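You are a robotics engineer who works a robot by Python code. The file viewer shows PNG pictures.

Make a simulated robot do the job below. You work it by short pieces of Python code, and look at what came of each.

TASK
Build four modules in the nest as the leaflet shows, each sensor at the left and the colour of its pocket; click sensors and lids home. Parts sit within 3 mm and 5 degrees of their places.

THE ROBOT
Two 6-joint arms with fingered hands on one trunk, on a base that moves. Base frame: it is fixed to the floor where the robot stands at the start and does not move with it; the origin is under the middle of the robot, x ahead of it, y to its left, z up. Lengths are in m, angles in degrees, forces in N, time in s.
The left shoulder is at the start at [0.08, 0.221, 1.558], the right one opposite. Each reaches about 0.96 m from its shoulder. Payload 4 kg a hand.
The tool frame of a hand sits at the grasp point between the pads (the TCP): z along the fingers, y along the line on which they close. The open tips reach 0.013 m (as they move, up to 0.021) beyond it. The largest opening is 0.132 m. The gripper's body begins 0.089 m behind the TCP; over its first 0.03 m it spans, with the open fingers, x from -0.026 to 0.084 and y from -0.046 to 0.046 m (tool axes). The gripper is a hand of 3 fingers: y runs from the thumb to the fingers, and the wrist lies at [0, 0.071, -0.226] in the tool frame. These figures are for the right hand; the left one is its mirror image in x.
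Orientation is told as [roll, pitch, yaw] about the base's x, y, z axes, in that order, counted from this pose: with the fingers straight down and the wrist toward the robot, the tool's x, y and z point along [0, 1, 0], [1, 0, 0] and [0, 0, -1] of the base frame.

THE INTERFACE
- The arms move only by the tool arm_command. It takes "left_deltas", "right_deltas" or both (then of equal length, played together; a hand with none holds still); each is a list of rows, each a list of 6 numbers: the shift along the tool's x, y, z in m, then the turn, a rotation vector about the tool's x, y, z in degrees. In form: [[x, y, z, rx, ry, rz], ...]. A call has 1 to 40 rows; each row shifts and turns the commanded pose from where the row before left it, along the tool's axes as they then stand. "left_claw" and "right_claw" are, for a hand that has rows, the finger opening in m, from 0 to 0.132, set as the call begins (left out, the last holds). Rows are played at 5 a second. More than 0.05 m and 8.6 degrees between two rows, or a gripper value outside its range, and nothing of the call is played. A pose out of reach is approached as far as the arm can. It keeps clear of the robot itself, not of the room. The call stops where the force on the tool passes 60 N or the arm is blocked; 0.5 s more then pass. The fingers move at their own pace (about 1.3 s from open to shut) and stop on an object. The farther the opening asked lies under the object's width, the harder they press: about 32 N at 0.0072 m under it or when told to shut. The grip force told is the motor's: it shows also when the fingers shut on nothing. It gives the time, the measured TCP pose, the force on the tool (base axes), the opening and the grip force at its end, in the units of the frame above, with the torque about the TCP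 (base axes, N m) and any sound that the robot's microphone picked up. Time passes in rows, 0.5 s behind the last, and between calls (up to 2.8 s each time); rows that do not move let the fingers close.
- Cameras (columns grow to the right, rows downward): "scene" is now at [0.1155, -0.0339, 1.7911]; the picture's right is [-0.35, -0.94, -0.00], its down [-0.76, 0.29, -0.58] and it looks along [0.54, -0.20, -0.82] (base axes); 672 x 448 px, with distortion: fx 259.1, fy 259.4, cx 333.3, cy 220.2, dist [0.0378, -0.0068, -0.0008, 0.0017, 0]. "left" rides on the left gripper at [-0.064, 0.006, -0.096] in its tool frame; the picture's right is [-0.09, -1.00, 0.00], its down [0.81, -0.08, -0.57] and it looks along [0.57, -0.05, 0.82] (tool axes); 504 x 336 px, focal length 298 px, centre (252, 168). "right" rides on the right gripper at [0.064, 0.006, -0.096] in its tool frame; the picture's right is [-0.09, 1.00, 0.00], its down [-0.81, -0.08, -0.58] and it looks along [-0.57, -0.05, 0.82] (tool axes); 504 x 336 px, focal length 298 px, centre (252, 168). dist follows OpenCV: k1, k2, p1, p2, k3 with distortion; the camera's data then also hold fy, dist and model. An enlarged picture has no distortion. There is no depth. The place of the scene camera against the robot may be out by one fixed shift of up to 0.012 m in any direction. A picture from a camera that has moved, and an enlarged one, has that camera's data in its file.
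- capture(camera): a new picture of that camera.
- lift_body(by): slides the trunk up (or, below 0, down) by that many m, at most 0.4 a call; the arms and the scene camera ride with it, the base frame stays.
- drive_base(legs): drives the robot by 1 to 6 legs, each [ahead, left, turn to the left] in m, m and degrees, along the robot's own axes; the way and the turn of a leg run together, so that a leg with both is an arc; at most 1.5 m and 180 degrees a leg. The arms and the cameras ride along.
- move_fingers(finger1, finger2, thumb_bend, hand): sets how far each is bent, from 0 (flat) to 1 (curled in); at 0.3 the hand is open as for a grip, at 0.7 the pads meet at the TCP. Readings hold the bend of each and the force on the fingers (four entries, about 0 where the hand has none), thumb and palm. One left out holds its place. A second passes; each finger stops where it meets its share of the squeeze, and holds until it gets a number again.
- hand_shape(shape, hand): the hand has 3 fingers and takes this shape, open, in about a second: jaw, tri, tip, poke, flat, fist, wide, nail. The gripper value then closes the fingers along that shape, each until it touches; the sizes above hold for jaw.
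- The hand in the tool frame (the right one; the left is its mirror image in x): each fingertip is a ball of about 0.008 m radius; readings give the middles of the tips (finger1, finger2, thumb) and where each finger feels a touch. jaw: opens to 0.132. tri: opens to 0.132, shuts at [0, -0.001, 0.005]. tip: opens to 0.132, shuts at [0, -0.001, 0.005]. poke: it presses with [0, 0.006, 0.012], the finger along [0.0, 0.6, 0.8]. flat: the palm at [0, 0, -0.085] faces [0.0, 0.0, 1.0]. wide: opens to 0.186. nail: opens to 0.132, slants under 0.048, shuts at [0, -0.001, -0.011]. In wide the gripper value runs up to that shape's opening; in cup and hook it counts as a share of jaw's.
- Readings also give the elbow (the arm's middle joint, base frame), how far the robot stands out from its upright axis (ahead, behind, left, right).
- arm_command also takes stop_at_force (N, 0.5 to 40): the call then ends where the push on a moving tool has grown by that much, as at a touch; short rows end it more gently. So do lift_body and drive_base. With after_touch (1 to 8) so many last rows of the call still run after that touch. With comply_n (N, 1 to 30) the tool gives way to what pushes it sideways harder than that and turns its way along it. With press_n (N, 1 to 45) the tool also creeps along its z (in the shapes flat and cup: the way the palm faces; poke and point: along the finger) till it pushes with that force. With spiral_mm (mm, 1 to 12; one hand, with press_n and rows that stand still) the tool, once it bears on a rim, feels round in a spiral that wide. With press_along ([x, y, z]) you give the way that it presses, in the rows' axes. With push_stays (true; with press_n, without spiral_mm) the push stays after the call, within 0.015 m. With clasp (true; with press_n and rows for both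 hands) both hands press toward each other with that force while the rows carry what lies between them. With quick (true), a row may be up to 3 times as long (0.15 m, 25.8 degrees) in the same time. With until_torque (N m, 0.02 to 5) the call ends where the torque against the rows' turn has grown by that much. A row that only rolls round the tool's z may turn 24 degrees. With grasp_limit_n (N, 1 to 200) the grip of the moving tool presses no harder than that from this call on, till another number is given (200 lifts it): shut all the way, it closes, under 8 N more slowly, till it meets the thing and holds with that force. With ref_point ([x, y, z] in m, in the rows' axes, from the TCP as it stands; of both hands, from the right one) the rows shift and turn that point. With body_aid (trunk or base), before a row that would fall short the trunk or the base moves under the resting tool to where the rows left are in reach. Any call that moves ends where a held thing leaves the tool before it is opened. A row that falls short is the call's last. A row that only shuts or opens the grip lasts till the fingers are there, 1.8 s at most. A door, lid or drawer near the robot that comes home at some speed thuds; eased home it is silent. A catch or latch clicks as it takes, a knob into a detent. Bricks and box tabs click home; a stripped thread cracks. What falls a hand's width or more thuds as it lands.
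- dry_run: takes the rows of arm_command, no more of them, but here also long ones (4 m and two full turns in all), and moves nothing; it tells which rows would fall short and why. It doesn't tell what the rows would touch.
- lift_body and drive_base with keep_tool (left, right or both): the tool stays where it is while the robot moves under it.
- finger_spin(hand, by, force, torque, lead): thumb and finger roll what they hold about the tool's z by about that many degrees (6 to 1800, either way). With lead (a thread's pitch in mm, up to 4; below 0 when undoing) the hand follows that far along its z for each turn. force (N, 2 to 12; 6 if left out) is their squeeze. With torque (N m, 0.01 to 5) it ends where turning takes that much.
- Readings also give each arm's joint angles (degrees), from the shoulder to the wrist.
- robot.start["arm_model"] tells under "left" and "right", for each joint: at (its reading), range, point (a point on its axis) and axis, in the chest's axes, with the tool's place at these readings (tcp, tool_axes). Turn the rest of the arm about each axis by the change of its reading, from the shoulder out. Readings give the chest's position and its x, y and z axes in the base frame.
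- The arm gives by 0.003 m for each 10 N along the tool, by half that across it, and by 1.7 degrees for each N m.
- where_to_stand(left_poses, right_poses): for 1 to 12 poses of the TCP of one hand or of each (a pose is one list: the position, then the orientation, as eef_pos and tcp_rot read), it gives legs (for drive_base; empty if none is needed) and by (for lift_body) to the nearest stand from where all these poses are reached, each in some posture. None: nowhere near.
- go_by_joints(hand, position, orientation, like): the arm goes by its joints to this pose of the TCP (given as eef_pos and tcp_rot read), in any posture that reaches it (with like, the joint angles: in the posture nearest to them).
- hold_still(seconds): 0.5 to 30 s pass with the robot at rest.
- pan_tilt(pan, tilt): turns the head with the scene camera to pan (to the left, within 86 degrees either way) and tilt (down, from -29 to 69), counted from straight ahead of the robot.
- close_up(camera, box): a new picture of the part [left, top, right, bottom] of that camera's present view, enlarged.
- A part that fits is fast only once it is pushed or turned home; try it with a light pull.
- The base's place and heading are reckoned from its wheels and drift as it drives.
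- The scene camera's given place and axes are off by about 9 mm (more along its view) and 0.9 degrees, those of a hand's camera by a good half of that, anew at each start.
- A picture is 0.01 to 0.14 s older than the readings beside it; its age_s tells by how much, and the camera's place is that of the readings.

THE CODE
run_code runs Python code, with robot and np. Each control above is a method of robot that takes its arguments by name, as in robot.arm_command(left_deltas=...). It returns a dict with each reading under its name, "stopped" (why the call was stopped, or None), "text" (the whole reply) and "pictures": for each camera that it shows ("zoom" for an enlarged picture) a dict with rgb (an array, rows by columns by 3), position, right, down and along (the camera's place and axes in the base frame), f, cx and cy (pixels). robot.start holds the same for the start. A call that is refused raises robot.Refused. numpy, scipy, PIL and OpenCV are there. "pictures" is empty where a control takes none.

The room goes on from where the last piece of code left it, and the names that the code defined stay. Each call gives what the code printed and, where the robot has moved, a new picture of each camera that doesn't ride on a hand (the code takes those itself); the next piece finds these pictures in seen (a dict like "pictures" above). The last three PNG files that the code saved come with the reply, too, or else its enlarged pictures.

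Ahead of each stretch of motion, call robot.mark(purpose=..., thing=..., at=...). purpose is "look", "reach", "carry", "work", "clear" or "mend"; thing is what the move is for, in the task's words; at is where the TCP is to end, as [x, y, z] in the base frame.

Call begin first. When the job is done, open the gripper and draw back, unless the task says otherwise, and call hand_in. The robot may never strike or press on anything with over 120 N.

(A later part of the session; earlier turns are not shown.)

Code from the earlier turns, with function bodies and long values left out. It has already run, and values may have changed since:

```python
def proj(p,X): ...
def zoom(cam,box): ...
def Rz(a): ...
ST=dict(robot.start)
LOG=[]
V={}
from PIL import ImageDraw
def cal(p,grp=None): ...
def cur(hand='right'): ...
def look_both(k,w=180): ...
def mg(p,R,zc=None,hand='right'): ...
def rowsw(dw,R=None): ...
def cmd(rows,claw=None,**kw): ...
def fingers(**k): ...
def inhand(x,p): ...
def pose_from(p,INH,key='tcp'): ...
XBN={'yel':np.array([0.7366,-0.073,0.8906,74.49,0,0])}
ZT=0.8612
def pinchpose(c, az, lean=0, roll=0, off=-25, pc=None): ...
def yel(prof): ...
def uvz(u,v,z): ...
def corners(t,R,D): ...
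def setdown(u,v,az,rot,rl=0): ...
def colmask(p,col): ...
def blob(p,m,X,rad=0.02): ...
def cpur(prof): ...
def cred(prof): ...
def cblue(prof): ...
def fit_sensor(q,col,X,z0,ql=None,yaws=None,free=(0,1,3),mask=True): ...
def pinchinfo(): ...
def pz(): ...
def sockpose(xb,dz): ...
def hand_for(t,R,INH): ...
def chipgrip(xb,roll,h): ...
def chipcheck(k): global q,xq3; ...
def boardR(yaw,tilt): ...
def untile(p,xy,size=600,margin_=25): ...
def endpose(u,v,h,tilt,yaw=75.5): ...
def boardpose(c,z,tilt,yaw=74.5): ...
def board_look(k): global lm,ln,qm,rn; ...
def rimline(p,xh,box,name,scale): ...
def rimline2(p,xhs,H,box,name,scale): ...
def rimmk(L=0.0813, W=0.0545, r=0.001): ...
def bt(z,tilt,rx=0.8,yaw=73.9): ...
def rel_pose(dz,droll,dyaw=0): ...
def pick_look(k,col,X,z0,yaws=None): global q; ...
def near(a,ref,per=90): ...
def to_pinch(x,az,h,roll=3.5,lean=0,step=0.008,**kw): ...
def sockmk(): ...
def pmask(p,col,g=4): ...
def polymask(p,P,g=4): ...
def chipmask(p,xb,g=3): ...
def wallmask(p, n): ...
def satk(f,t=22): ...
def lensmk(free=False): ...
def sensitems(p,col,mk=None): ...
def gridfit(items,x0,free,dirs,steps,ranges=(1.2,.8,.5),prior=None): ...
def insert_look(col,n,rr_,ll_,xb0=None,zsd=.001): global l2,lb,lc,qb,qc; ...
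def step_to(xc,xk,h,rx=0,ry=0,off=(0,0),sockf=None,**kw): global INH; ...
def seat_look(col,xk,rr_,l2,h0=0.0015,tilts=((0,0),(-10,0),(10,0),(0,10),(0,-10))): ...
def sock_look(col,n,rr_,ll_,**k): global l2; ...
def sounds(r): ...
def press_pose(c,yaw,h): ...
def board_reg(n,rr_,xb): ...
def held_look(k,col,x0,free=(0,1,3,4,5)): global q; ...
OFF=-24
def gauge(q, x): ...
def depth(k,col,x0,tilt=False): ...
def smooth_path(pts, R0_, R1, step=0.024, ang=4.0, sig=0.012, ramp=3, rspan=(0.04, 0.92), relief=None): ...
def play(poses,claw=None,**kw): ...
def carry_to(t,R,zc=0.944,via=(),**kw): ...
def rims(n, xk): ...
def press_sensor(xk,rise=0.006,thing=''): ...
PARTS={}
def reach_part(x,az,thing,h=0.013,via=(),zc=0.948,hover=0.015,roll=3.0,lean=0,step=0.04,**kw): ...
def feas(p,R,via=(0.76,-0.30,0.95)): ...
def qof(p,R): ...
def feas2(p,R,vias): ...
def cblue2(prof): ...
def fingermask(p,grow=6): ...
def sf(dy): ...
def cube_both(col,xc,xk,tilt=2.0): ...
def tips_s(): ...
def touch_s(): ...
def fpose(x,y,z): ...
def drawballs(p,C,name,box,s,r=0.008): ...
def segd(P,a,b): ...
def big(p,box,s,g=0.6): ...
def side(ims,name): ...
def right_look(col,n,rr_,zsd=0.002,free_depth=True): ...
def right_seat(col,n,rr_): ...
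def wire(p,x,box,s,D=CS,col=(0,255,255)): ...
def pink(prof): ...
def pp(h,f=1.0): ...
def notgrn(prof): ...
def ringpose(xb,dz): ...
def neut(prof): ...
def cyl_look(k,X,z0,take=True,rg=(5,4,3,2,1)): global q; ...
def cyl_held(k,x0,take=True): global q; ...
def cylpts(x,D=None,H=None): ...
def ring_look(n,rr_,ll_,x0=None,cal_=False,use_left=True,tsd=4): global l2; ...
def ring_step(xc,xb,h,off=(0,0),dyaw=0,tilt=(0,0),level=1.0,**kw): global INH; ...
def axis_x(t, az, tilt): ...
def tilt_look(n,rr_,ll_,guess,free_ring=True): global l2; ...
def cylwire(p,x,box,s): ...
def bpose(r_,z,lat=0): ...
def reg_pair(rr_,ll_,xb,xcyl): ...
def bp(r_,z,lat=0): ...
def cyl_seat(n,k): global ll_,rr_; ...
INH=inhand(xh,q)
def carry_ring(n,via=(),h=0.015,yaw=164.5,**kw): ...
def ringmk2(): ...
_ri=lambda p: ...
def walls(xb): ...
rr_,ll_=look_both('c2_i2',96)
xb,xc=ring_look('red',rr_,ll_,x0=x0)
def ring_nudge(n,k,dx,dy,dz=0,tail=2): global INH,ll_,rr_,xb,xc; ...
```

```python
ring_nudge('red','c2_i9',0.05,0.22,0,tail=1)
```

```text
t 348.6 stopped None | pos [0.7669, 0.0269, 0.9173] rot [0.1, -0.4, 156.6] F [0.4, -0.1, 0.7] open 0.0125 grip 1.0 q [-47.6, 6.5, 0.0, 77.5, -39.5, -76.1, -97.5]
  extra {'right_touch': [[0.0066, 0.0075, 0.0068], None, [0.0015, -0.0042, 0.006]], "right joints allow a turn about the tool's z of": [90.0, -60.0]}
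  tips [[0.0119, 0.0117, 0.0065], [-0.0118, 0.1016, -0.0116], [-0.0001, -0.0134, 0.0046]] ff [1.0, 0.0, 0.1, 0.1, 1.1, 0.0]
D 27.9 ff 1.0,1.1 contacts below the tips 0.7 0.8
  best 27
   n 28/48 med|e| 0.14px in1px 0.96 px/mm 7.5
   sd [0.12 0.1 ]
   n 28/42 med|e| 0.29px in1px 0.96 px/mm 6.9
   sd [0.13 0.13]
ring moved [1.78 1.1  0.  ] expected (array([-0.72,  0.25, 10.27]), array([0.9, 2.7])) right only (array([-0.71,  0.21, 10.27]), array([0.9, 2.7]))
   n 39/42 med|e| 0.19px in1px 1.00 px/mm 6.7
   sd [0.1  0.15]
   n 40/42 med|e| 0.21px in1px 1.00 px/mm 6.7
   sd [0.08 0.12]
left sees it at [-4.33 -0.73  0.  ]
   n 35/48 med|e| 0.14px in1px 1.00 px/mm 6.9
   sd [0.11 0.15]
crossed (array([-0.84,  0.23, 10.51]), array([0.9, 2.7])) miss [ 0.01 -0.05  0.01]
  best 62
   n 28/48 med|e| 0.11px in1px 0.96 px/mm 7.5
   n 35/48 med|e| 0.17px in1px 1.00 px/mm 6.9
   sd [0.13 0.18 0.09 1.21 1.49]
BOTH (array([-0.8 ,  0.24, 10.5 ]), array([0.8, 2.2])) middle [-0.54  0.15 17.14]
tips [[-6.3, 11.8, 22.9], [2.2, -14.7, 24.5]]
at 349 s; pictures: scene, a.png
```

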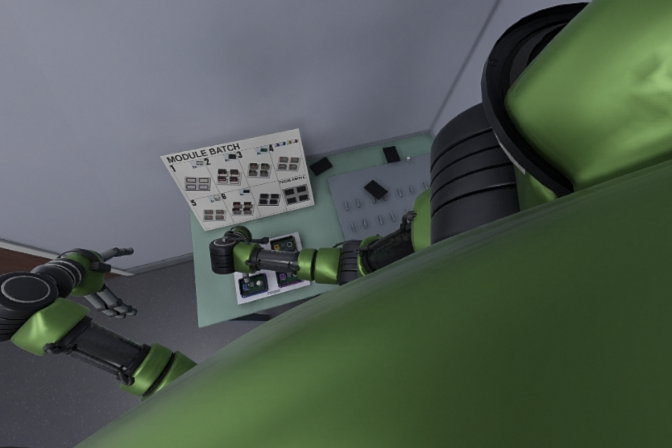

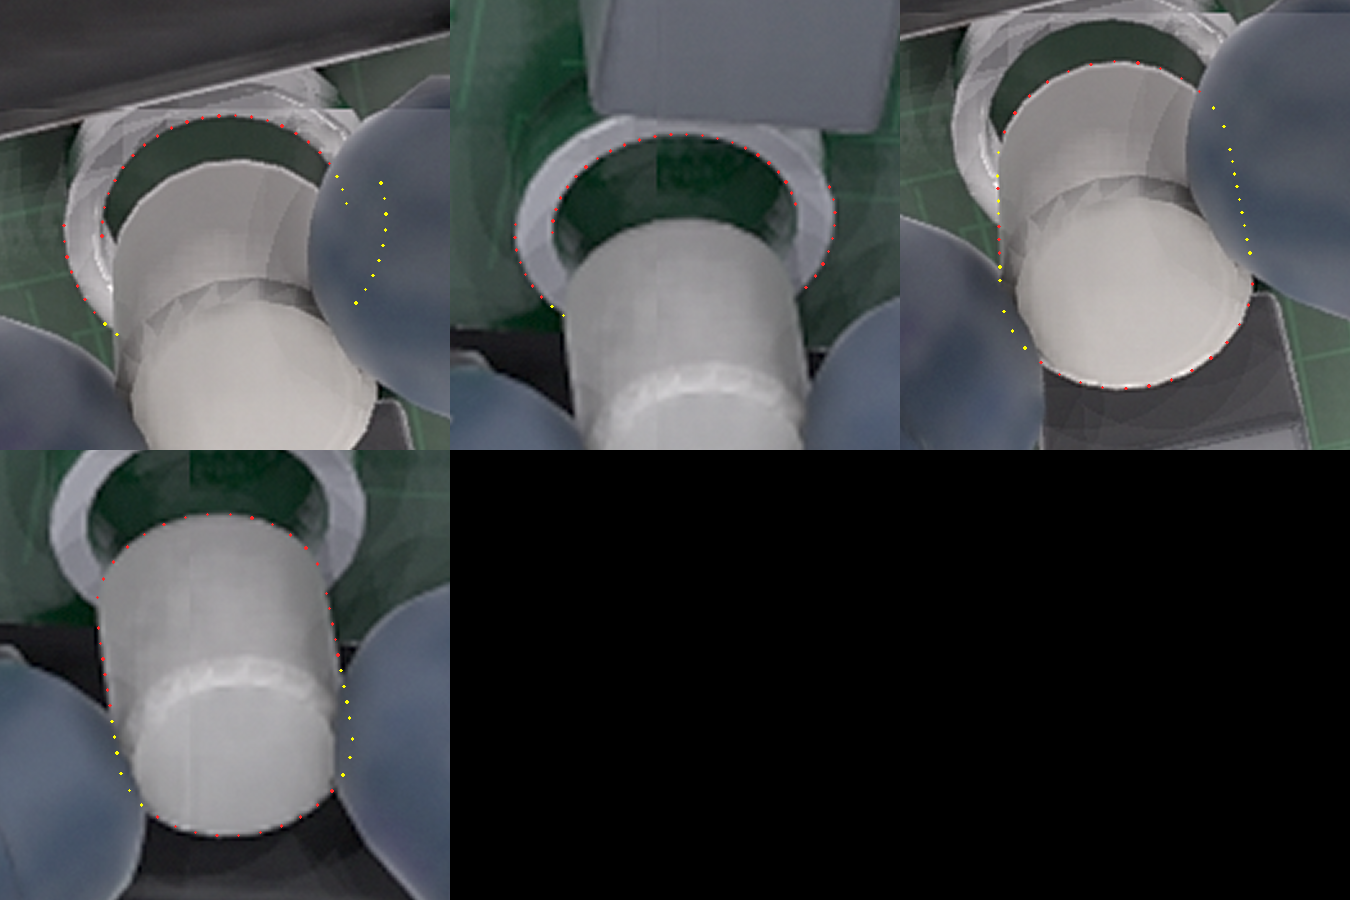

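```python
WR=np.array([0,0.0707,-0.2256])
def wrist_nudge(n,k,dx,dy,tail=1):
    global rr_,ll_,xb,xc,INH
    XBN[n][:2]=xb[:2]; INH=inhand(xc,rr_); d=Rz(xb[3])@np.array([dx,dy,0])/1000
    p0,R_=cur(); w=p0+R_@WR; rz=(p0+R_@INH[0]-w)[2]; om=np.array([-d[1],d[0],0])/rz
    r=cmd([[0.,0.,0.]+[float(a) for a in np.degrees(R_.T@om)]]+[[0.]*6]*tail,ref_point=[float(a) for a in WR]); pinchinfo()
    rr_,ll_=look_both(k,96); xb,xc=ring_look(n,rr_,ll_)
p0,R_=cur(); w=p0+R_@WR; r_=p0+R_@INH[0]-w; d=np.array([1e-3,0.5e-3,0]); print(np.cross(np.array([-d[1],d[0],0])/r_[2],r_))
wrist_nudge('red','c2_i10',0.68,-0.32)
```

```text
[0.001  0.0005 0.0002]
t 349.0 stopped None | pos [0.7668, 0.0269, 0.9174] rot [0.1, -0.4, 156.6] F [0.5, -0.4, -0.4] open 0.0125 grip 0.9 q [-47.6, 6.5, 0.0, 77.5, -39.5, -76.1, -97.5]
  extra {'right_touch': [[0.0067, 0.0075, 0.0062], None, [0.0027, -0.0054, 0.0061]], "right joints allow a turn about the tool's z of": [90.0, -60.0]}
  tips [[0.0119, 0.0117, 0.0065], [-0.0118, 0.1016, -0.0116], [-0.0001, -0.0134, 0.0046]] ff [1.0, 0.0, 0.0, 0.1, 1.1, 0.0]
D 27.9 ff 1.0,1.1 contacts below the tips 0.1 0.9
  best 27
   n 28/48 med|e| 0.13px in1px 0.96 px/mm 7.5
   sd [0.12 0.1 ]
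   n 28/42 med|e| 0.29px in1px 0.96 px/mm 6.9
   sd [0.13 0.14]
ring moved [ 0.   -0.01  0.  ] expected (array([-0.83,  0.35, 10.59]), array([0.8, 2.2])) right only (array([-0.83,  0.32, 10.59]), array([0.8, 2.2]))
   n 39/42 med|e| 0.17px in1px 1.00 px/mm 6.7
   sd [0.1  0.15]
   n 40/42 med|e| 0.17px in1px 1.00 px/mm 6.7
   sd [0.08 0.12]
left sees it at [-4.33 -0.74  0.  ]
   n 35/48 med|e| 0.19px in1px 1.00 px/mm 6.9
   sd [0.11 0.15]
crossed (array([-0.81,  0.32, 10.56]), array([0.8, 2.2])) miss [ 0.01 -0.05  0.01]
  best 62
   n 27/48 med|e| 0.16px in1px 1.00 px/mm 7.5
   n 35/48 med|e| 0.24px in1px 1.00 px/mm 6.9
   sd [0.13 0.18 0.1  1.21 1.5 ]
BOTH (array([-0.8 ,  0.34, 10.56]), array([0.8, 2.1])) middle [-0.55  0.25 17.2 ]
tips [[-6.3, 11.9, 23.0], [2.1, -14.6, 24.6]]
at 349 s; pictures: scene, a.png
```

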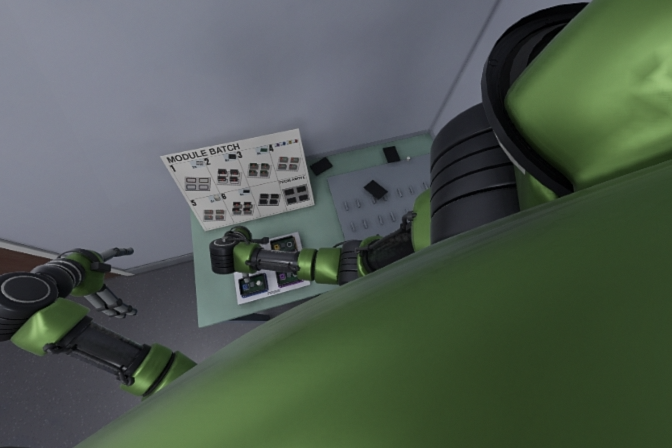

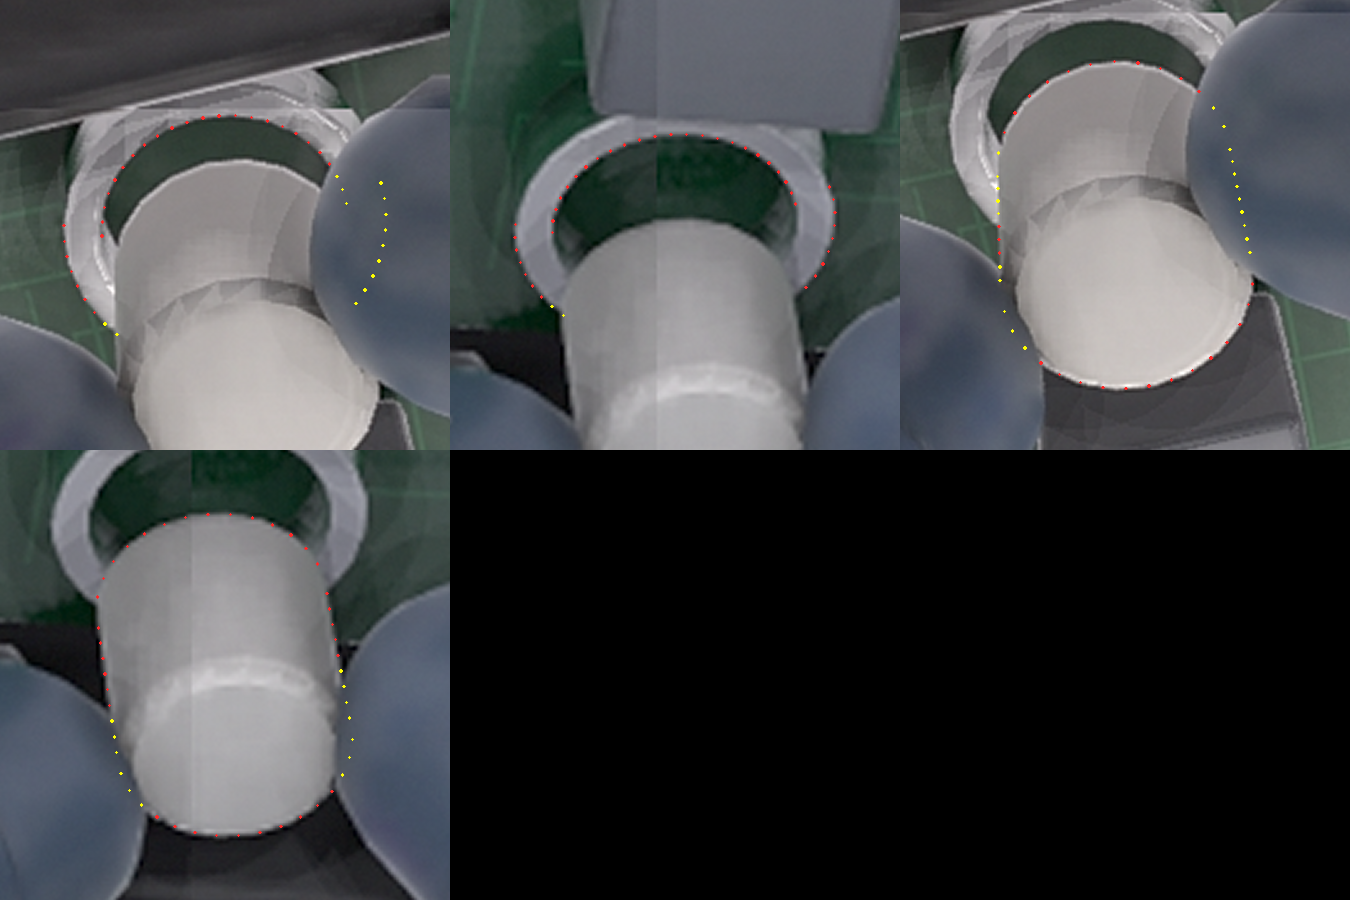

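```python
wrist_nudge('red','c2_i11',0.68,-0.40)
```

```text
t 349.6 stopped None | pos [0.7672, 0.029, 0.9175] rot [0.1, -0.4, 156.6] F [-0.1, 0.5, 0.0] open 0.0125 grip 1.1 q [-47.7, 6.7, 0.0, 77.2, -39.5, -76.1, -97.3]
  extra {'right_touch': [[0.0073, 0.0075, 0.0059], None, [0.0018, -0.0047, 0.006]], "right joints allow a turn about the tool's z of": [90.0, -60.0]}
  tips [[0.0119, 0.0117, 0.0065], [-0.0118, 0.1016, -0.0116], [-0.0001, -0.0134, 0.0046]] ff [1.0, 0.1, 0.1, 0.0, 1.1, 0.0]
D 27.9 ff 1.0,1.1 contacts below the tips -0.2 0.8
  best 26
   n 28/48 med|e| 0.12px in1px 0.93 px/mm 7.5
   sd [0.12 0.1 ]
   n 30/42 med|e| 0.16px in1px 1.00 px/mm 7.0
   sd [0.11 0.13]
ring moved [-0.87 -0.31  0.  ] expected (array([ 0.43,  0.56, 10.39]), array([0.7, 2.1])) right only (array([ 0.44,  0.53, 10.39]), array([0.7, 2.1]))
   n 38/42 med|e| 0.26px in1px 0.97 px/mm 6.7
   sd [0.11 0.15]
   n 39/42 med|e| 0.29px in1px 0.97 px/mm 6.7
   sd [0.09 0.13]
left sees it at [-3.44 -0.43  0.  ]
   n 34/48 med|e| 0.14px in1px 1.00 px/mm 6.9
   sd [0.11 0.15]
crossed (array([ 0.59,  0.52, 10.12]), array([0.7, 2.1])) miss [ 0.   -0.01  0.  ]
  best 61
   n 28/48 med|e| 0.14px in1px 0.96 px/mm 7.5
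   n 34/48 med|e| 0.11px in1px 1.00 px/mm 6.9
   sd [0.13 0.18 0.09 1.21 1.49]
BOTH (array([ 0.55,  0.52, 10.13]), array([0.7, 2.5])) middle [ 0.84  0.44 16.77]
tips [[-5.1, 12.2, 22.8], [3.4, -14.4, 24.5]]
at 350 s; pictures: scene, a.png
```

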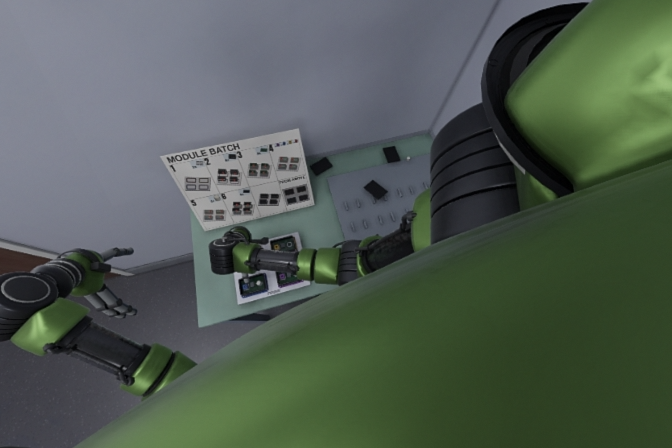

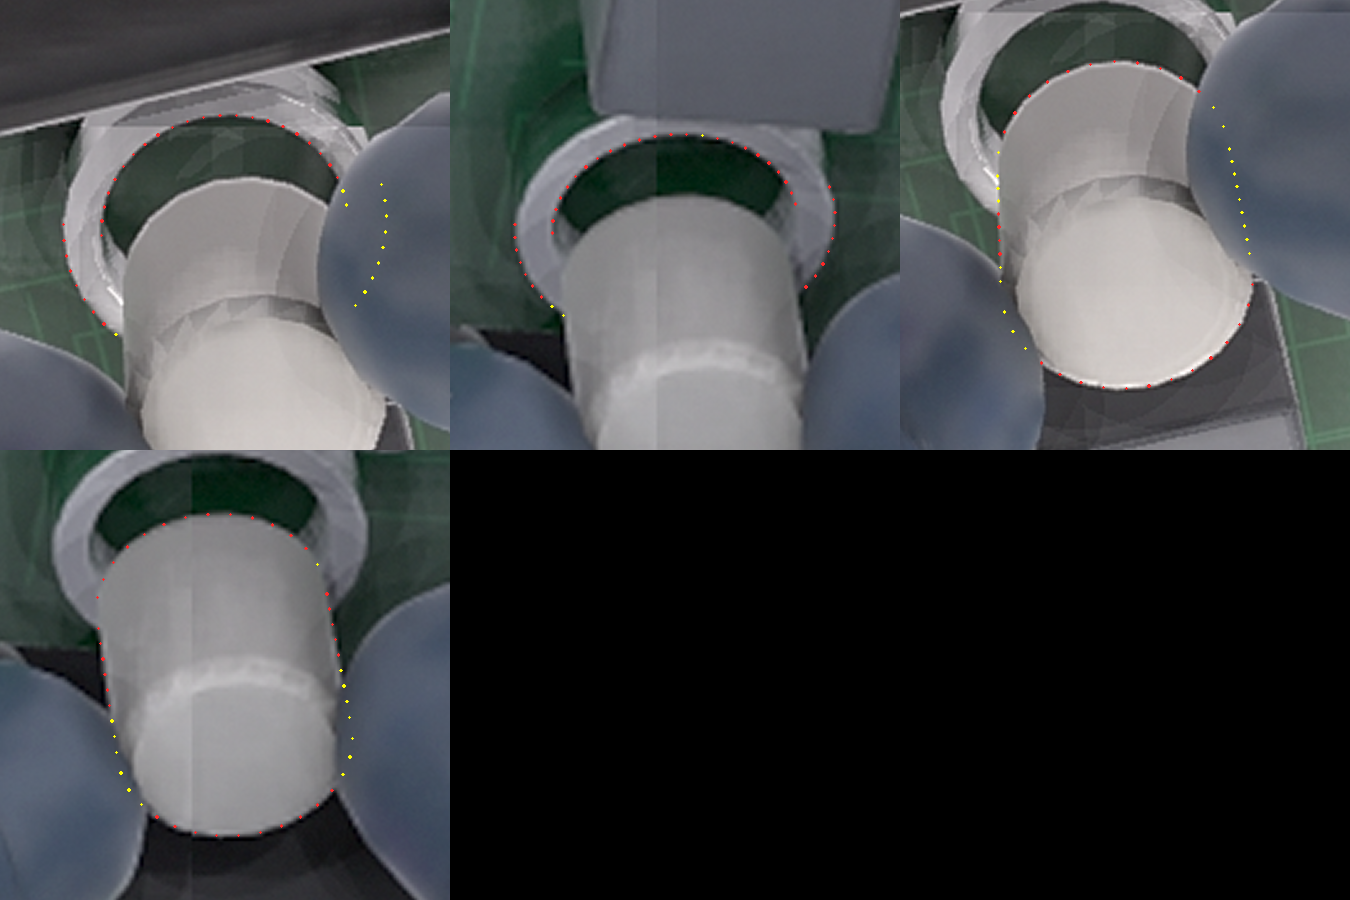

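```python
ring_nudge('red','c2_i12',-0.65,-0.55,0.1,tail=0)
```

```text
t 350.1 stopped None | pos [0.7659, 0.0285, 0.9174] rot [0.1, -0.4, 156.6] F [0.4, 0.0, 0.3] open 0.0125 grip 0.8 q [-47.7, 6.6, 0.0, 77.4, -39.5, -76.1, -97.5]
  extra {'right_touch': [[0.0076, 0.0073, 0.0068], None, [0.002, -0.0046, 0.0063]], "right joints allow a turn about the tool's z of": [90.0, -60.0]}
  tips [[0.0119, 0.0117, 0.0065], [-0.0118, 0.1016, -0.0116], [-0.0001, -0.0134, 0.0046]] ff [1.0, 0.1, 0.1, 0.0, 1.0, 0.0]
D 27.9 ff 1.0,1.0 contacts below the tips 0.7 1.1
  best 27
   n 28/48 med|e| 0.09px in1px 0.96 px/mm 7.5
   sd [0.12 0.1 ]
   n 30/42 med|e| 0.16px in1px 1.00 px/mm 7.0
   sd [0.12 0.13]
ring moved [-0.13 -0.02  0.  ] expected (array([-0.06,  0.53, 10.3 ]), array([0.7, 2.5])) right only (array([-0.06,  0.53, 10.3 ]), array([0.7, 2.5]))
   n 39/42 med|e| 0.18px in1px 0.97 px/mm 6.7
   sd [0.1  0.15]
   n 39/42 med|e| 0.19px in1px 0.97 px/mm 6.7
   sd [0.09 0.13]
left sees it at [-3.3  -0.45  0.  ]
   n 34/48 med|e| 0.17px in1px 0.97 px/mm 6.9
   sd [0.11 0.15]
crossed (array([-0.14,  0.54, 10.45]), array([0.7, 2.5])) miss [ 0.   -0.02  0.  ]
  best 61
   n 29/48 med|e| 0.15px in1px 0.93 px/mm 7.5
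   n 34/48 med|e| 0.14px in1px 1.00 px/mm 6.9
   sd [0.13 0.18 0.09 1.19 1.51]
BOTH (array([-0.14,  0.53, 10.44]), array([0.6, 2.5])) middle [ 0.15  0.46 17.09]
tips [[-5.7, 12.2, 23.0], [2.8, -14.4, 24.6]]
at 350 s; pictures: scene, a.png
```

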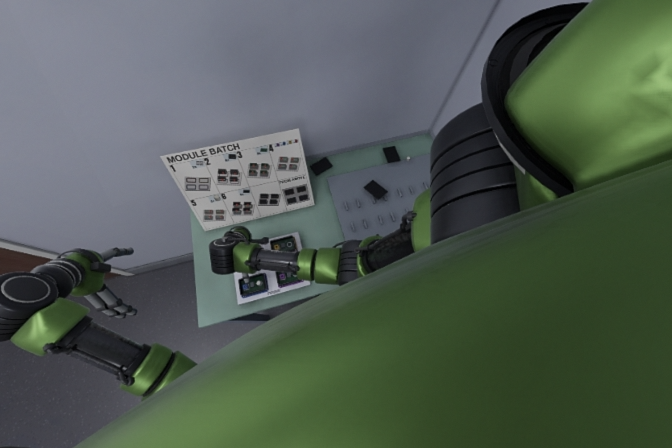

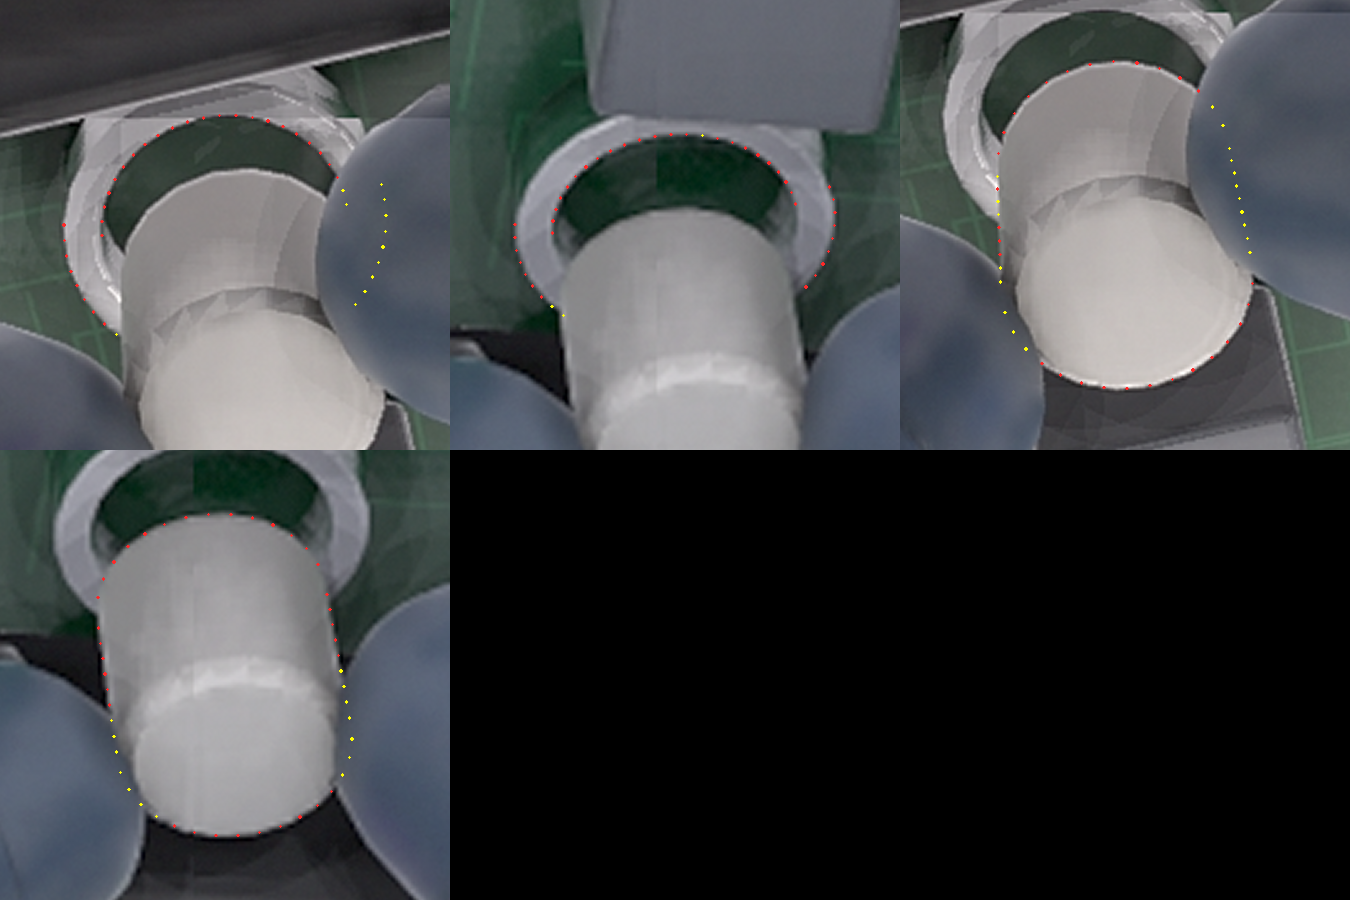

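```python
r=fingers(thumb_bend=0.672); print(sounds(r))
rr_,ll_=look_both('c2_r',96); side([big(rr_,(640,220,1000,560),2),big(ll_,(330,250,690,590),2)],'b.png')
```

```text
t 351.0 stopped None | pos [0.7694, 0.0279, 0.9177] rot [0.1, -0.4, 156.6] F [-0.7, -0.2, -0.5] open 0.0147 grip 0.1 q [-47.5, 6.8, 0.0, 77.3, -39.5, -76.1, -97.6]
  extra {'left_mean force': [0.18, -0.27, 0.15], 'right_mean force': [-0.41, -0.2, -0.08], 'right_touch': [None, None, [-0.0039, -0.0209, 0.0103]]}
  tips [[0.0128, 0.0132, 0.0053], [-0.0118, 0.1016, -0.0116], [0.0001, -0.0134, 0.0051]] bend [0.67, 0.03, 0.68] ff [0.0, 0.0, 0.0, 0.0, 0.7, 0.1]
[]
at 351 s; pictures: scene, b.png
```

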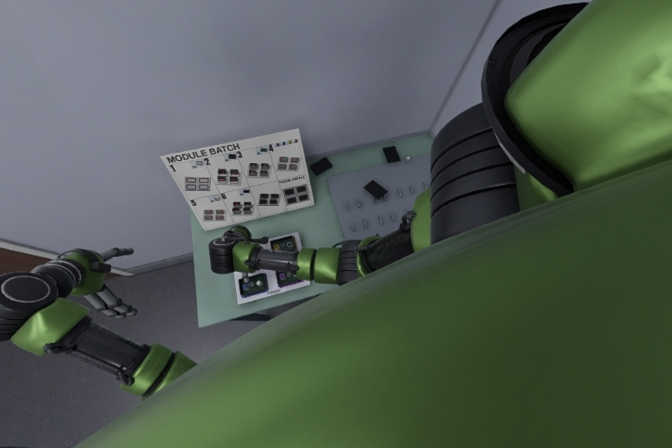

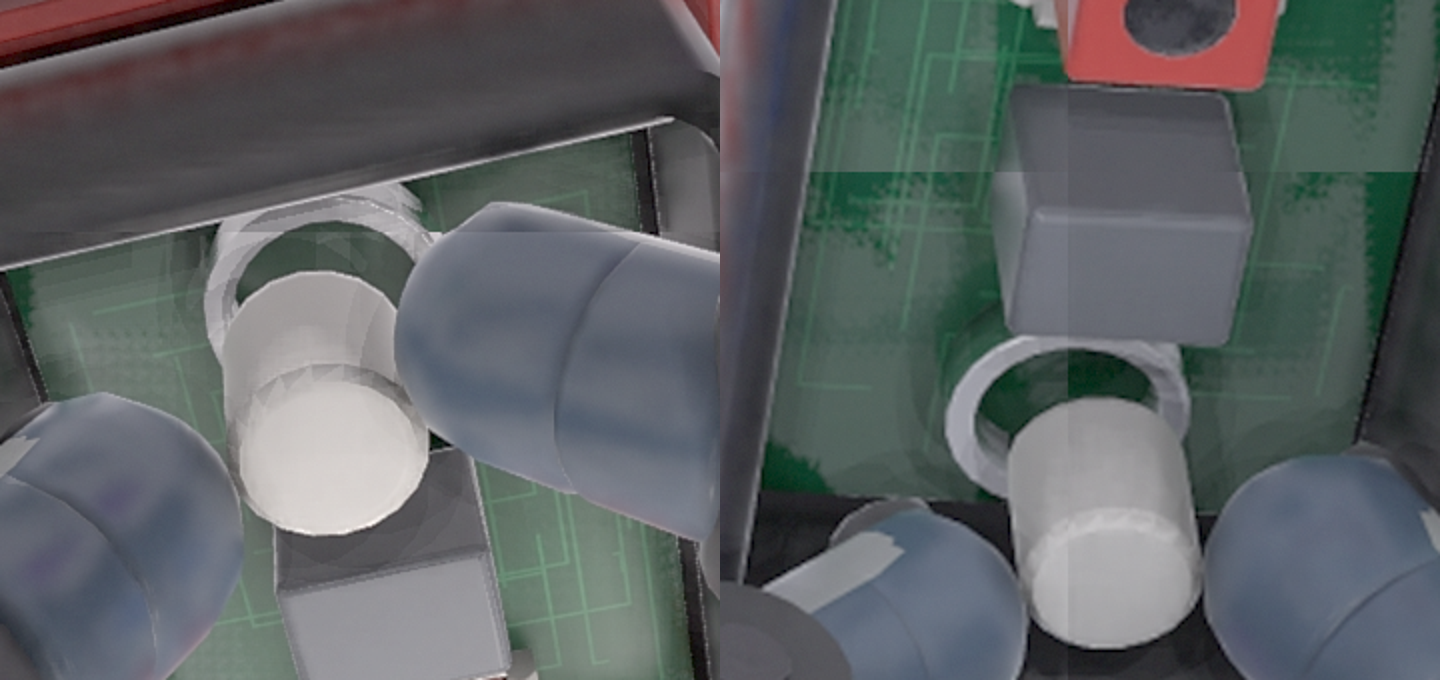

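```python
XBN['red'][:2]=xb[:2]
x0=pose_from(rr_,INH); xb,xc=ring_look('red',rr_,ll_,x0=x0)
print(LOG[-1]['right_touch'], np.round(np.array(ST['right_fingertips'])*1000,1))
```

```text
best 34
   n 36/48 med|e| 0.29px in1px 0.92 px/mm 7.5
   sd [0.1 0.1]
   n 23/42 med|e| 0.22px in1px 1.00 px/mm 7.0
   sd [0.14 0.14]
ring moved [-0.84 -0.1   0.  ] expected (array([ 0.31, -0.5 , 10.52]), array([0.7, 2.6])) right only (array([-0.02, -1.31, 10.52]), array([0.7, 2.6]))
   n 35/42 med|e| 0.21px in1px 0.97 px/mm 6.7
   sd [0.11 0.16]
   n 38/42 med|e| 0.23px in1px 0.92 px/mm 6.7
   sd [0.08 0.13]
left sees it at [-2.86 -0.87  0.  ]
   n 42/48 med|e| 0.19px in1px 0.95 px/mm 6.9
   sd [0.1  0.15]
crossed (array([ 0.3 , -1.35,  9.96]), array([0.7, 2.6])) miss [ 0. -0.  0.]
  best 75
   n 35/48 med|e| 0.26px in1px 0.94 px/mm 7.5
   n 42/48 med|e| 0.18px in1px 0.98 px/mm 6.9
   sd [0.11 0.18 0.09 0.94 1.5 ]
BOTH (array([ 0.25, -1.46,  9.97]), array([-0.4,  3. ])) middle [ 0.61 -1.42 16.61]
tips [[-6.0, 12.7, 24.4], [3.0, -15.3, 24.4]]
[None, None, [-0.0039, -0.0209, 0.0103]] [[ 12.8  13.2   5.3]
 [-11.8 101.6 -11.6]
 [  0.1 -13.4   5.1]]
at 351 s; pictures: a.png
```

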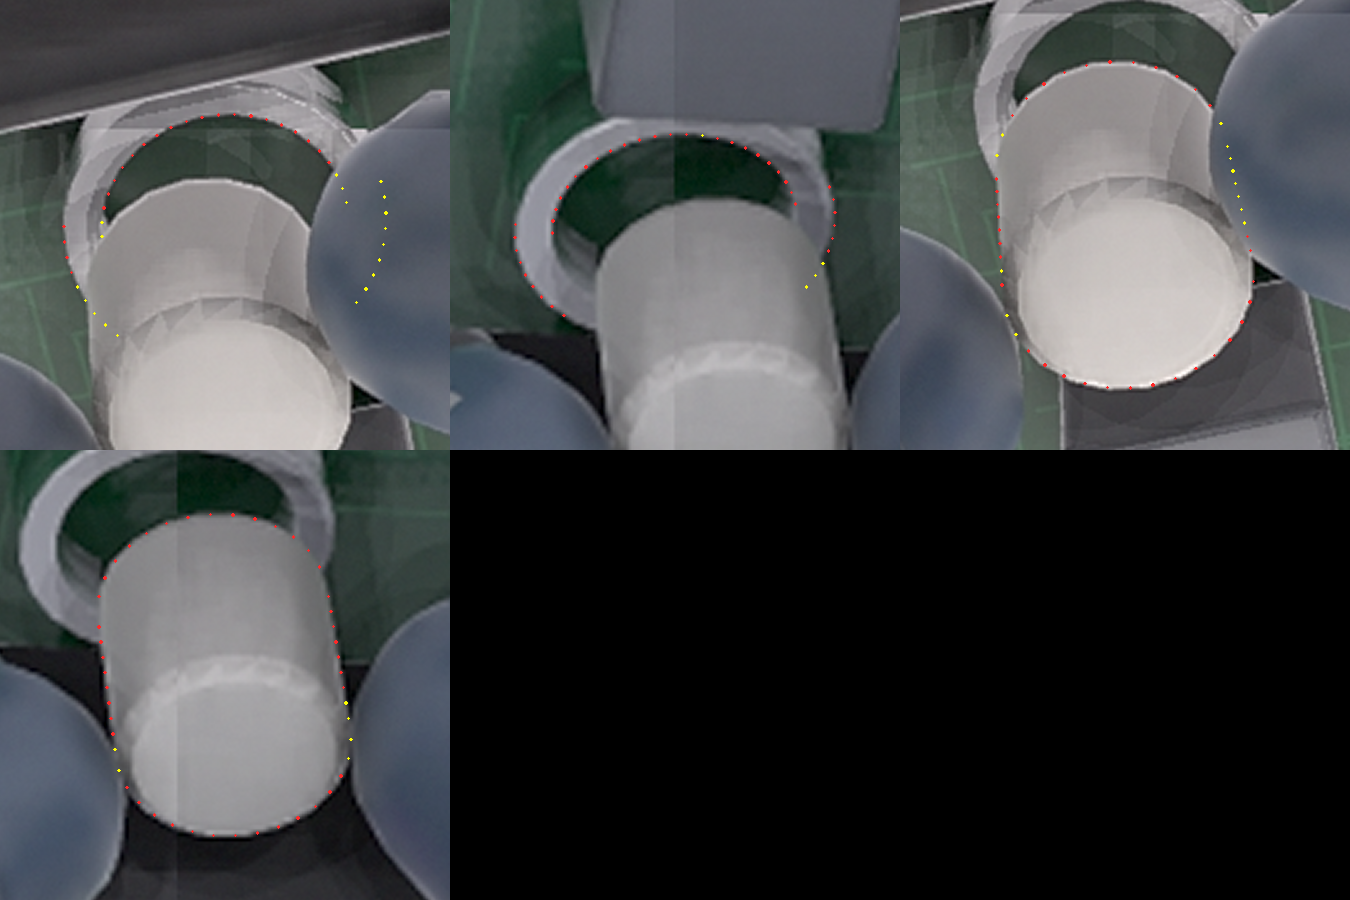

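```python
XBN['red'][:2]=xb[:2]; INH=inhand(xc,rr_)
r=fingers(thumb_bend=0.697); pinchinfo()
rr_,ll_=look_both('c2_i13',96); x0=pose_from(rr_,INH); x0[:3]+=Rz(xb[3])@np.array([.0003,.0008,0]); xb,xc=ring_look('red',rr_,ll_,x0=x0)
```

```text
t 352.0 stopped None | pos [0.7697, 0.0279, 0.9177] rot [0.1, -0.4, 156.6] F [-0.5, -0.3, 0.4] open 0.0114 grip 0.1 q [-47.5, 6.8, 0.0, 77.2, -39.5, -76.0, -97.6]
  extra {'left_mean force': [-0.09, 0.07, -0.12], 'right_mean force': [0.12, 0.11, -0.06]}
  tips [[0.0128, 0.0132, 0.0053], [-0.0118, 0.1016, -0.0116], [0.0008, -0.0108, 0.0044]] bend [0.67, 0.03, 0.69] ff [0.0, 0.1, 0.1, 0.0, 0.0, 0.0]
D 26.8 ff 0.0,0.0
  best 11
   n 13/48 med|e| 0.84px in1px 0.77 px/mm 7.4
   sd [0.22 0.18]
   n 23/42 med|e| 0.38px in1px 0.83 px/mm 7.0
   sd [0.14 0.18]
ring moved [-0.28  0.37  0.  ] expected (array([ 0.91, -1.27,  9.99]), array([-0.4,  3. ])) right only (array([ 2.42, -0.25,  9.99]), array([-0.4,  3. ]))
   n 20/42 med|e| 0.51px in1px 0.90 px/mm 6.7
   sd [0.14 0.32]
   n 21/42 med|e| 0.43px in1px 0.81 px/mm 6.7
   sd [0.11 0.24]
left sees it at [-1.92 -0.87  0.  ]
   n 24/48 med|e| 1.09px in1px 0.46 px/mm 6.9
   sd [0.16 0.28]
crossed (array([ 2.83, -0.28,  9.28]), array([-0.4,  3. ])) miss [ 0.13 -1.05  0.12]
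  best 23
   n 15/48 med|e| 0.68px in1px 0.67 px/mm 7.4
   n 16/48 med|e| 0.74px in1px 0.69 px/mm 6.9
   sd [0.2  0.27 0.22 1.87 3.42]
BOTH (array([2.76, 0.15, 8.78]), array([-2. ,  2.5])) middle [ 3.05  0.38 15.42]
tips [[-5.6, 12.1, 24.4], [3.0, -13.3, 25.1]]
at 352 s; pictures: scene, a.png
```

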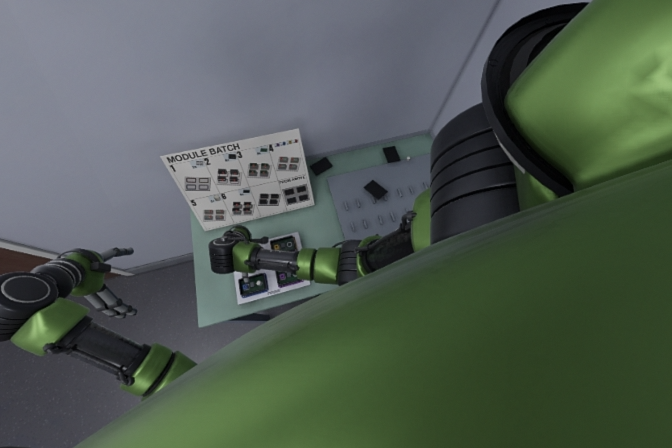

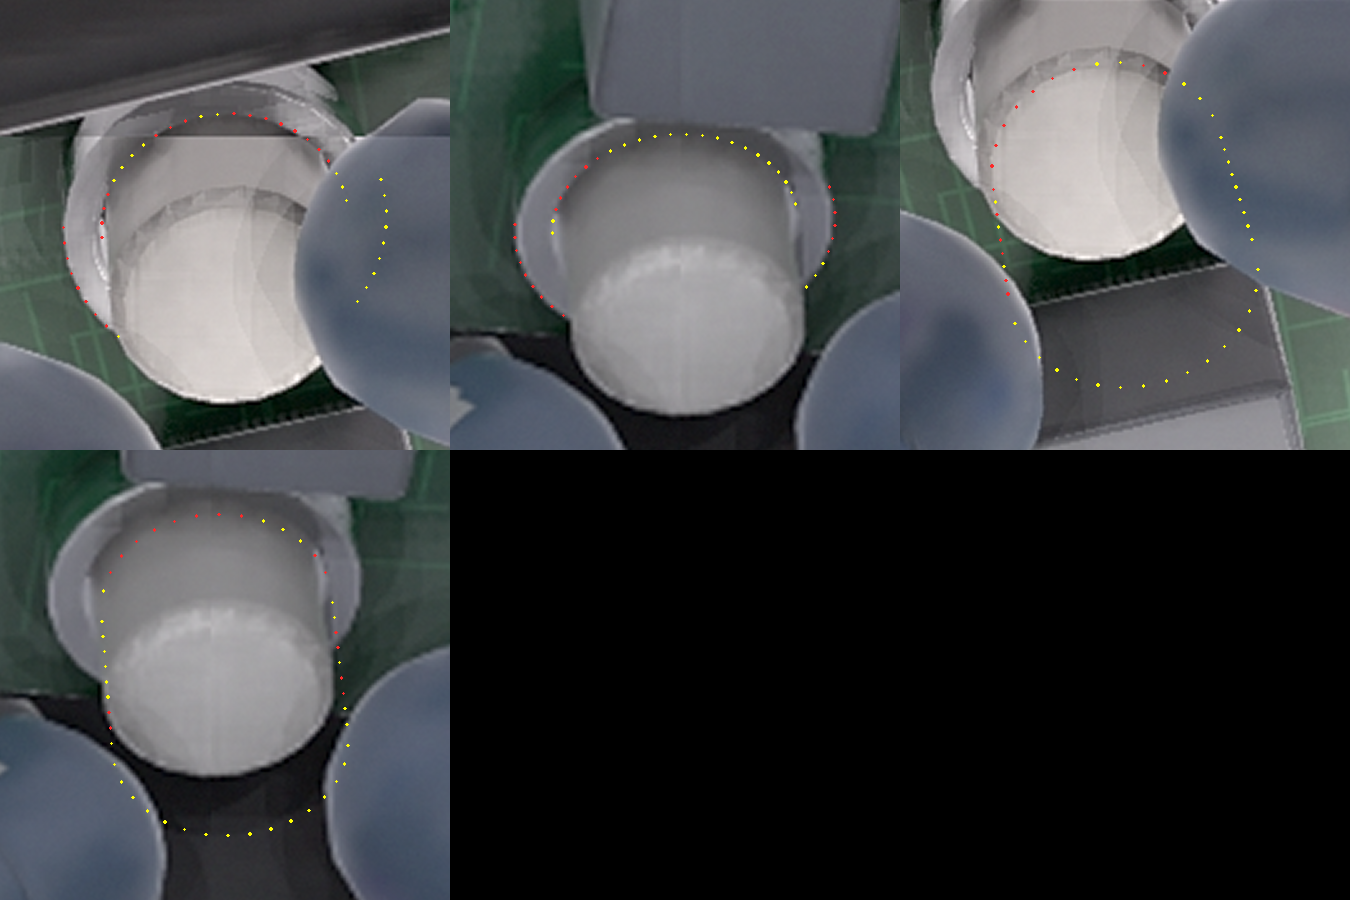

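```python
p0,R_=cur(); robot.mark(purpose='clear',thing='white cylinder',at=[float(a) for a in p0+[0,0,0.025]])
r=cmd(rowsw([[0,0,0.007],[0,-0.001,0.011],[0,-0.003,0.007]])); print(r['stopped'])
r=cmd([[0.]*6],grasp_limit_n=30) if False else None
r=fingers(finger1=0.635,thumb_bend=0.645)
xb=cyl_seat('red','c2_s'); XBN['red'][:2]=xb[:2]
```

```text
t 353.1 stopped None | pos [0.7676, 0.0237, 0.9419] rot [0.0, -0.4, 156.6] F [-0.3, -0.4, 0.5] open 0.0114 grip 0.1 q [-47.1, 5.4, 0.0, 83.2, -38.8, -79.3, -100.8]
  extra {"right joints allow a turn about the tool's z of": [70.0, -60.0]}
  tips [[0.0128, 0.0132, 0.0053], [-0.0118, 0.1016, -0.0116], [0.0008, -0.0108, 0.0044]] ff [0.0, 0.0, 0.0, 0.1, 0.0, 0.1]
None
t 353.9 stopped None | pos [0.7676, 0.0237, 0.9419] rot [0.1, -0.4, 156.6] F [0.7, -0.4, -0.8] open 0.014 grip 0.1 q [-47.2, 5.4, 0.0, 83.1, -38.8, -79.3, -100.8]
  extra {'left_mean force': [0.1, -0.18, 0.1], 'right_mean force': [-0.06, -0.09, 0.17]}
  tips [[0.0112, 0.0142, 0.0056], [-0.0118, 0.1016, -0.0116], [0.0007, -0.0121, 0.0043]] bend [0.66, 0.03, 0.69] ff [0.1, 0.1, 0.0, 0.0, 0.1, 0.1]
   n 27/28 med|e| 0.50px in1px 0.96 px/mm 5.2
   sd [0.16 0.17]
  best 14
   n 16/16 med|e| 0.17px in1px 0.88 px/mm 6.0
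   sd [0.16 0.14]
  best 19
   n 24/48 med|e| 0.47px in1px 0.67 px/mm 5.8
   sd [0.15 0.19]
top against the ring [ 0.66 -0.11  0.  ]
at 354 s; pictures: scene, b.png
```

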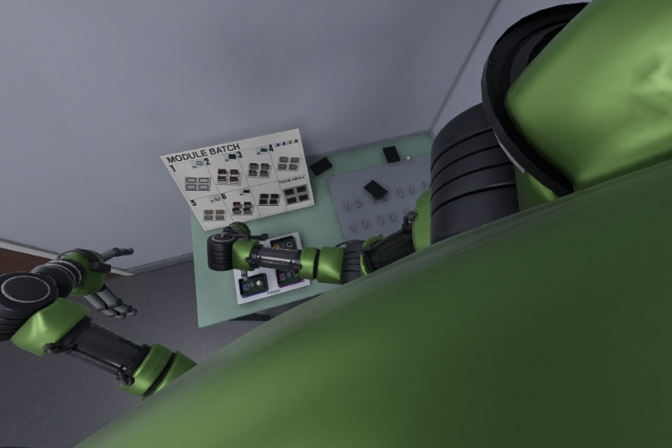

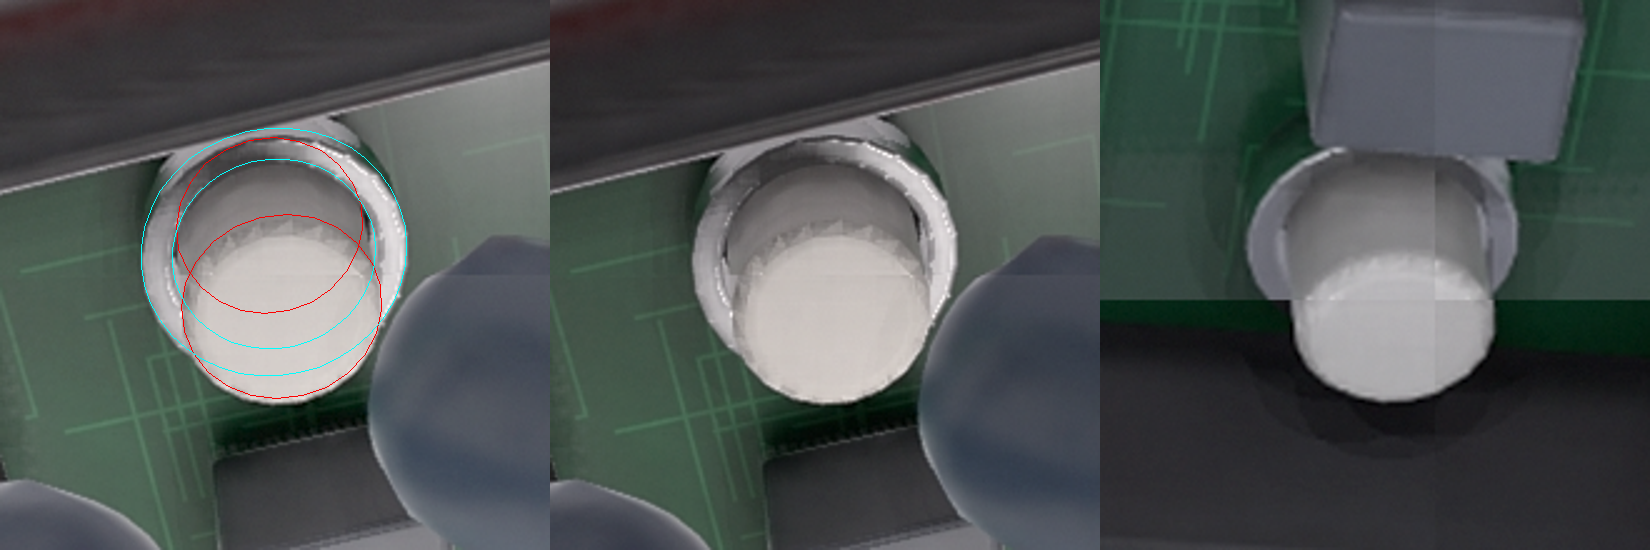

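```python
for az in (110,120,130,140,150):
    pG,RG=pinchpose(PARTS['c3'][:3]+[0,0,.013],az,0,3,off=OFF); print('c3',az,mg(pG,RG),feas2(pG,RG,[(0.70,-0.20),(0.76,-0.45)]))
for az in (0,10,20,30,40):
    print('c4',az,[(l,mg(*pinchpose(PARTS['c4'][:3]+[0,0,.013],az,l,3,off=OFF))) for l in (0,-8,-12,-16,-20)])
# pictures in which the fourth cylinder shows
X=PARTS['c4'][:3]
for k,p in V.items():
    try:
        pp_=cal(p); d=X-pp_['position']
        if d@pp_['along']>0:
            u,v=proj(pp_,X)[0]; H,W=pp_['rgb'].shape[:2]
            if 0<u<W and 0<v<H: print(k,round(u),round(v),round(np.linalg.norm(d),2))
    except Exception as e: pass
```

```text
c3 110 30(j3,el32) ok
c3 120 35(j3,el37) ok
c3 130 39(j3,el41) ok
c3 140 23(j6,el43) ok
c3 150 5(j6,el45) ok
c4 0 [(0, 'X0.751'), (-8, 'X0.727'), (-12, '23(j3,el25)'), (-16, '31(j5,el35)'), (-20, '31(j5,el41)')]
c4 10 [(0, 'X0.747'), (-8, 'X0.721'), (-12, '31(j3,el33)'), (-16, '33(j5,el40)'), (-20, '35(j5,el46)')]
c4 20 [(0, 'X0.741'), (-8, '25(j3,el27)'), (-12, '36(j3,el38)'), (-16, '37(j5,el44)'), (-20, '38(j0,el50)')]
c4 30 [(0, 'X0.734'), (-8, '31(j3,el33)'), (-12, '37(j0,el42)'), (-16, '37(j0,el48)'), (-20, '37(j0,el52)')]
c4 40 [(0, 'X0.727'), (-8, '36(j3,el38)'), (-12, '36(j0,el45)'), (-16, '36(j0,el50)'), (-20, '35(j0,el54)')]
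r0 92 416 0.33
r37 1080 641 0.22
at 354 s; pictures: scene
```

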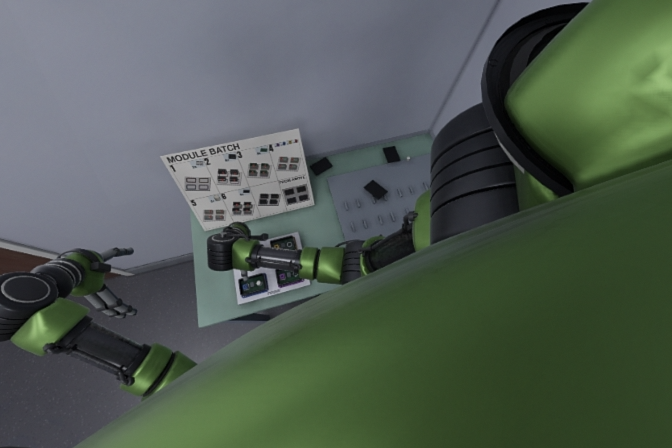

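```python
def annotate(p,name,lines,s=0.7):
    im=big(p,(0,0,p['rgb'].shape[1],p['rgb'].shape[0]),s,0.75); d=ImageDraw.Draw(im)
    for a,b,c in lines:
        P=np.linspace(a,b,40); ok=(P-p['position'])@p['along']>0.02
        for u in proj(p,P[ok])*s: d.ellipse([u[0]-1.5,u[1]-1.5,u[0]+1.5,u[1]+1.5],fill=c)
    im.save(name)
LN=[(uvz(0.55,-0.59,ZT),uvz(1.08,-0.59,ZT),(255,0,0)),(uvz(0.55,-0.61,ZT),uvz(1.1,-0.61,ZT),(0,255,255)),(uvz(1.08,-0.59,ZT),uvz(1.08,0.3,ZT),(255,0,0)),(uvz(1.1,-0.61,ZT),uvz(1.1,-0.61,1.2),(0,255,255)),(PARTS['c4'][:3],PARTS['c4'][:3]+[0,0,.013],(255,0,255)),(PARTS['c3'][:3],PARTS['c3'][:3]+[0,0,.013],(255,0,255))]
for k,nm in (('r0','a.png'),('r37','b.png')):
    p=cal(V[k]); print(p['position'],p.get('stand')); annotate(p,nm,LN,0.8 if p['rgb'].shape[1]>1100 else 1.1)
p=robot.capture(camera='scene')['pictures']['scene']; z=zoom('scene',(300,100,480,220)); annotate(z,'c.png',LN,1.5)
```

```text
[ 0.6084 -0.5377  1.0941] 1
[ 0.5999 -0.6101  1.0103] 1
at 354 s; pictures: a.png, b.png, c.png
```

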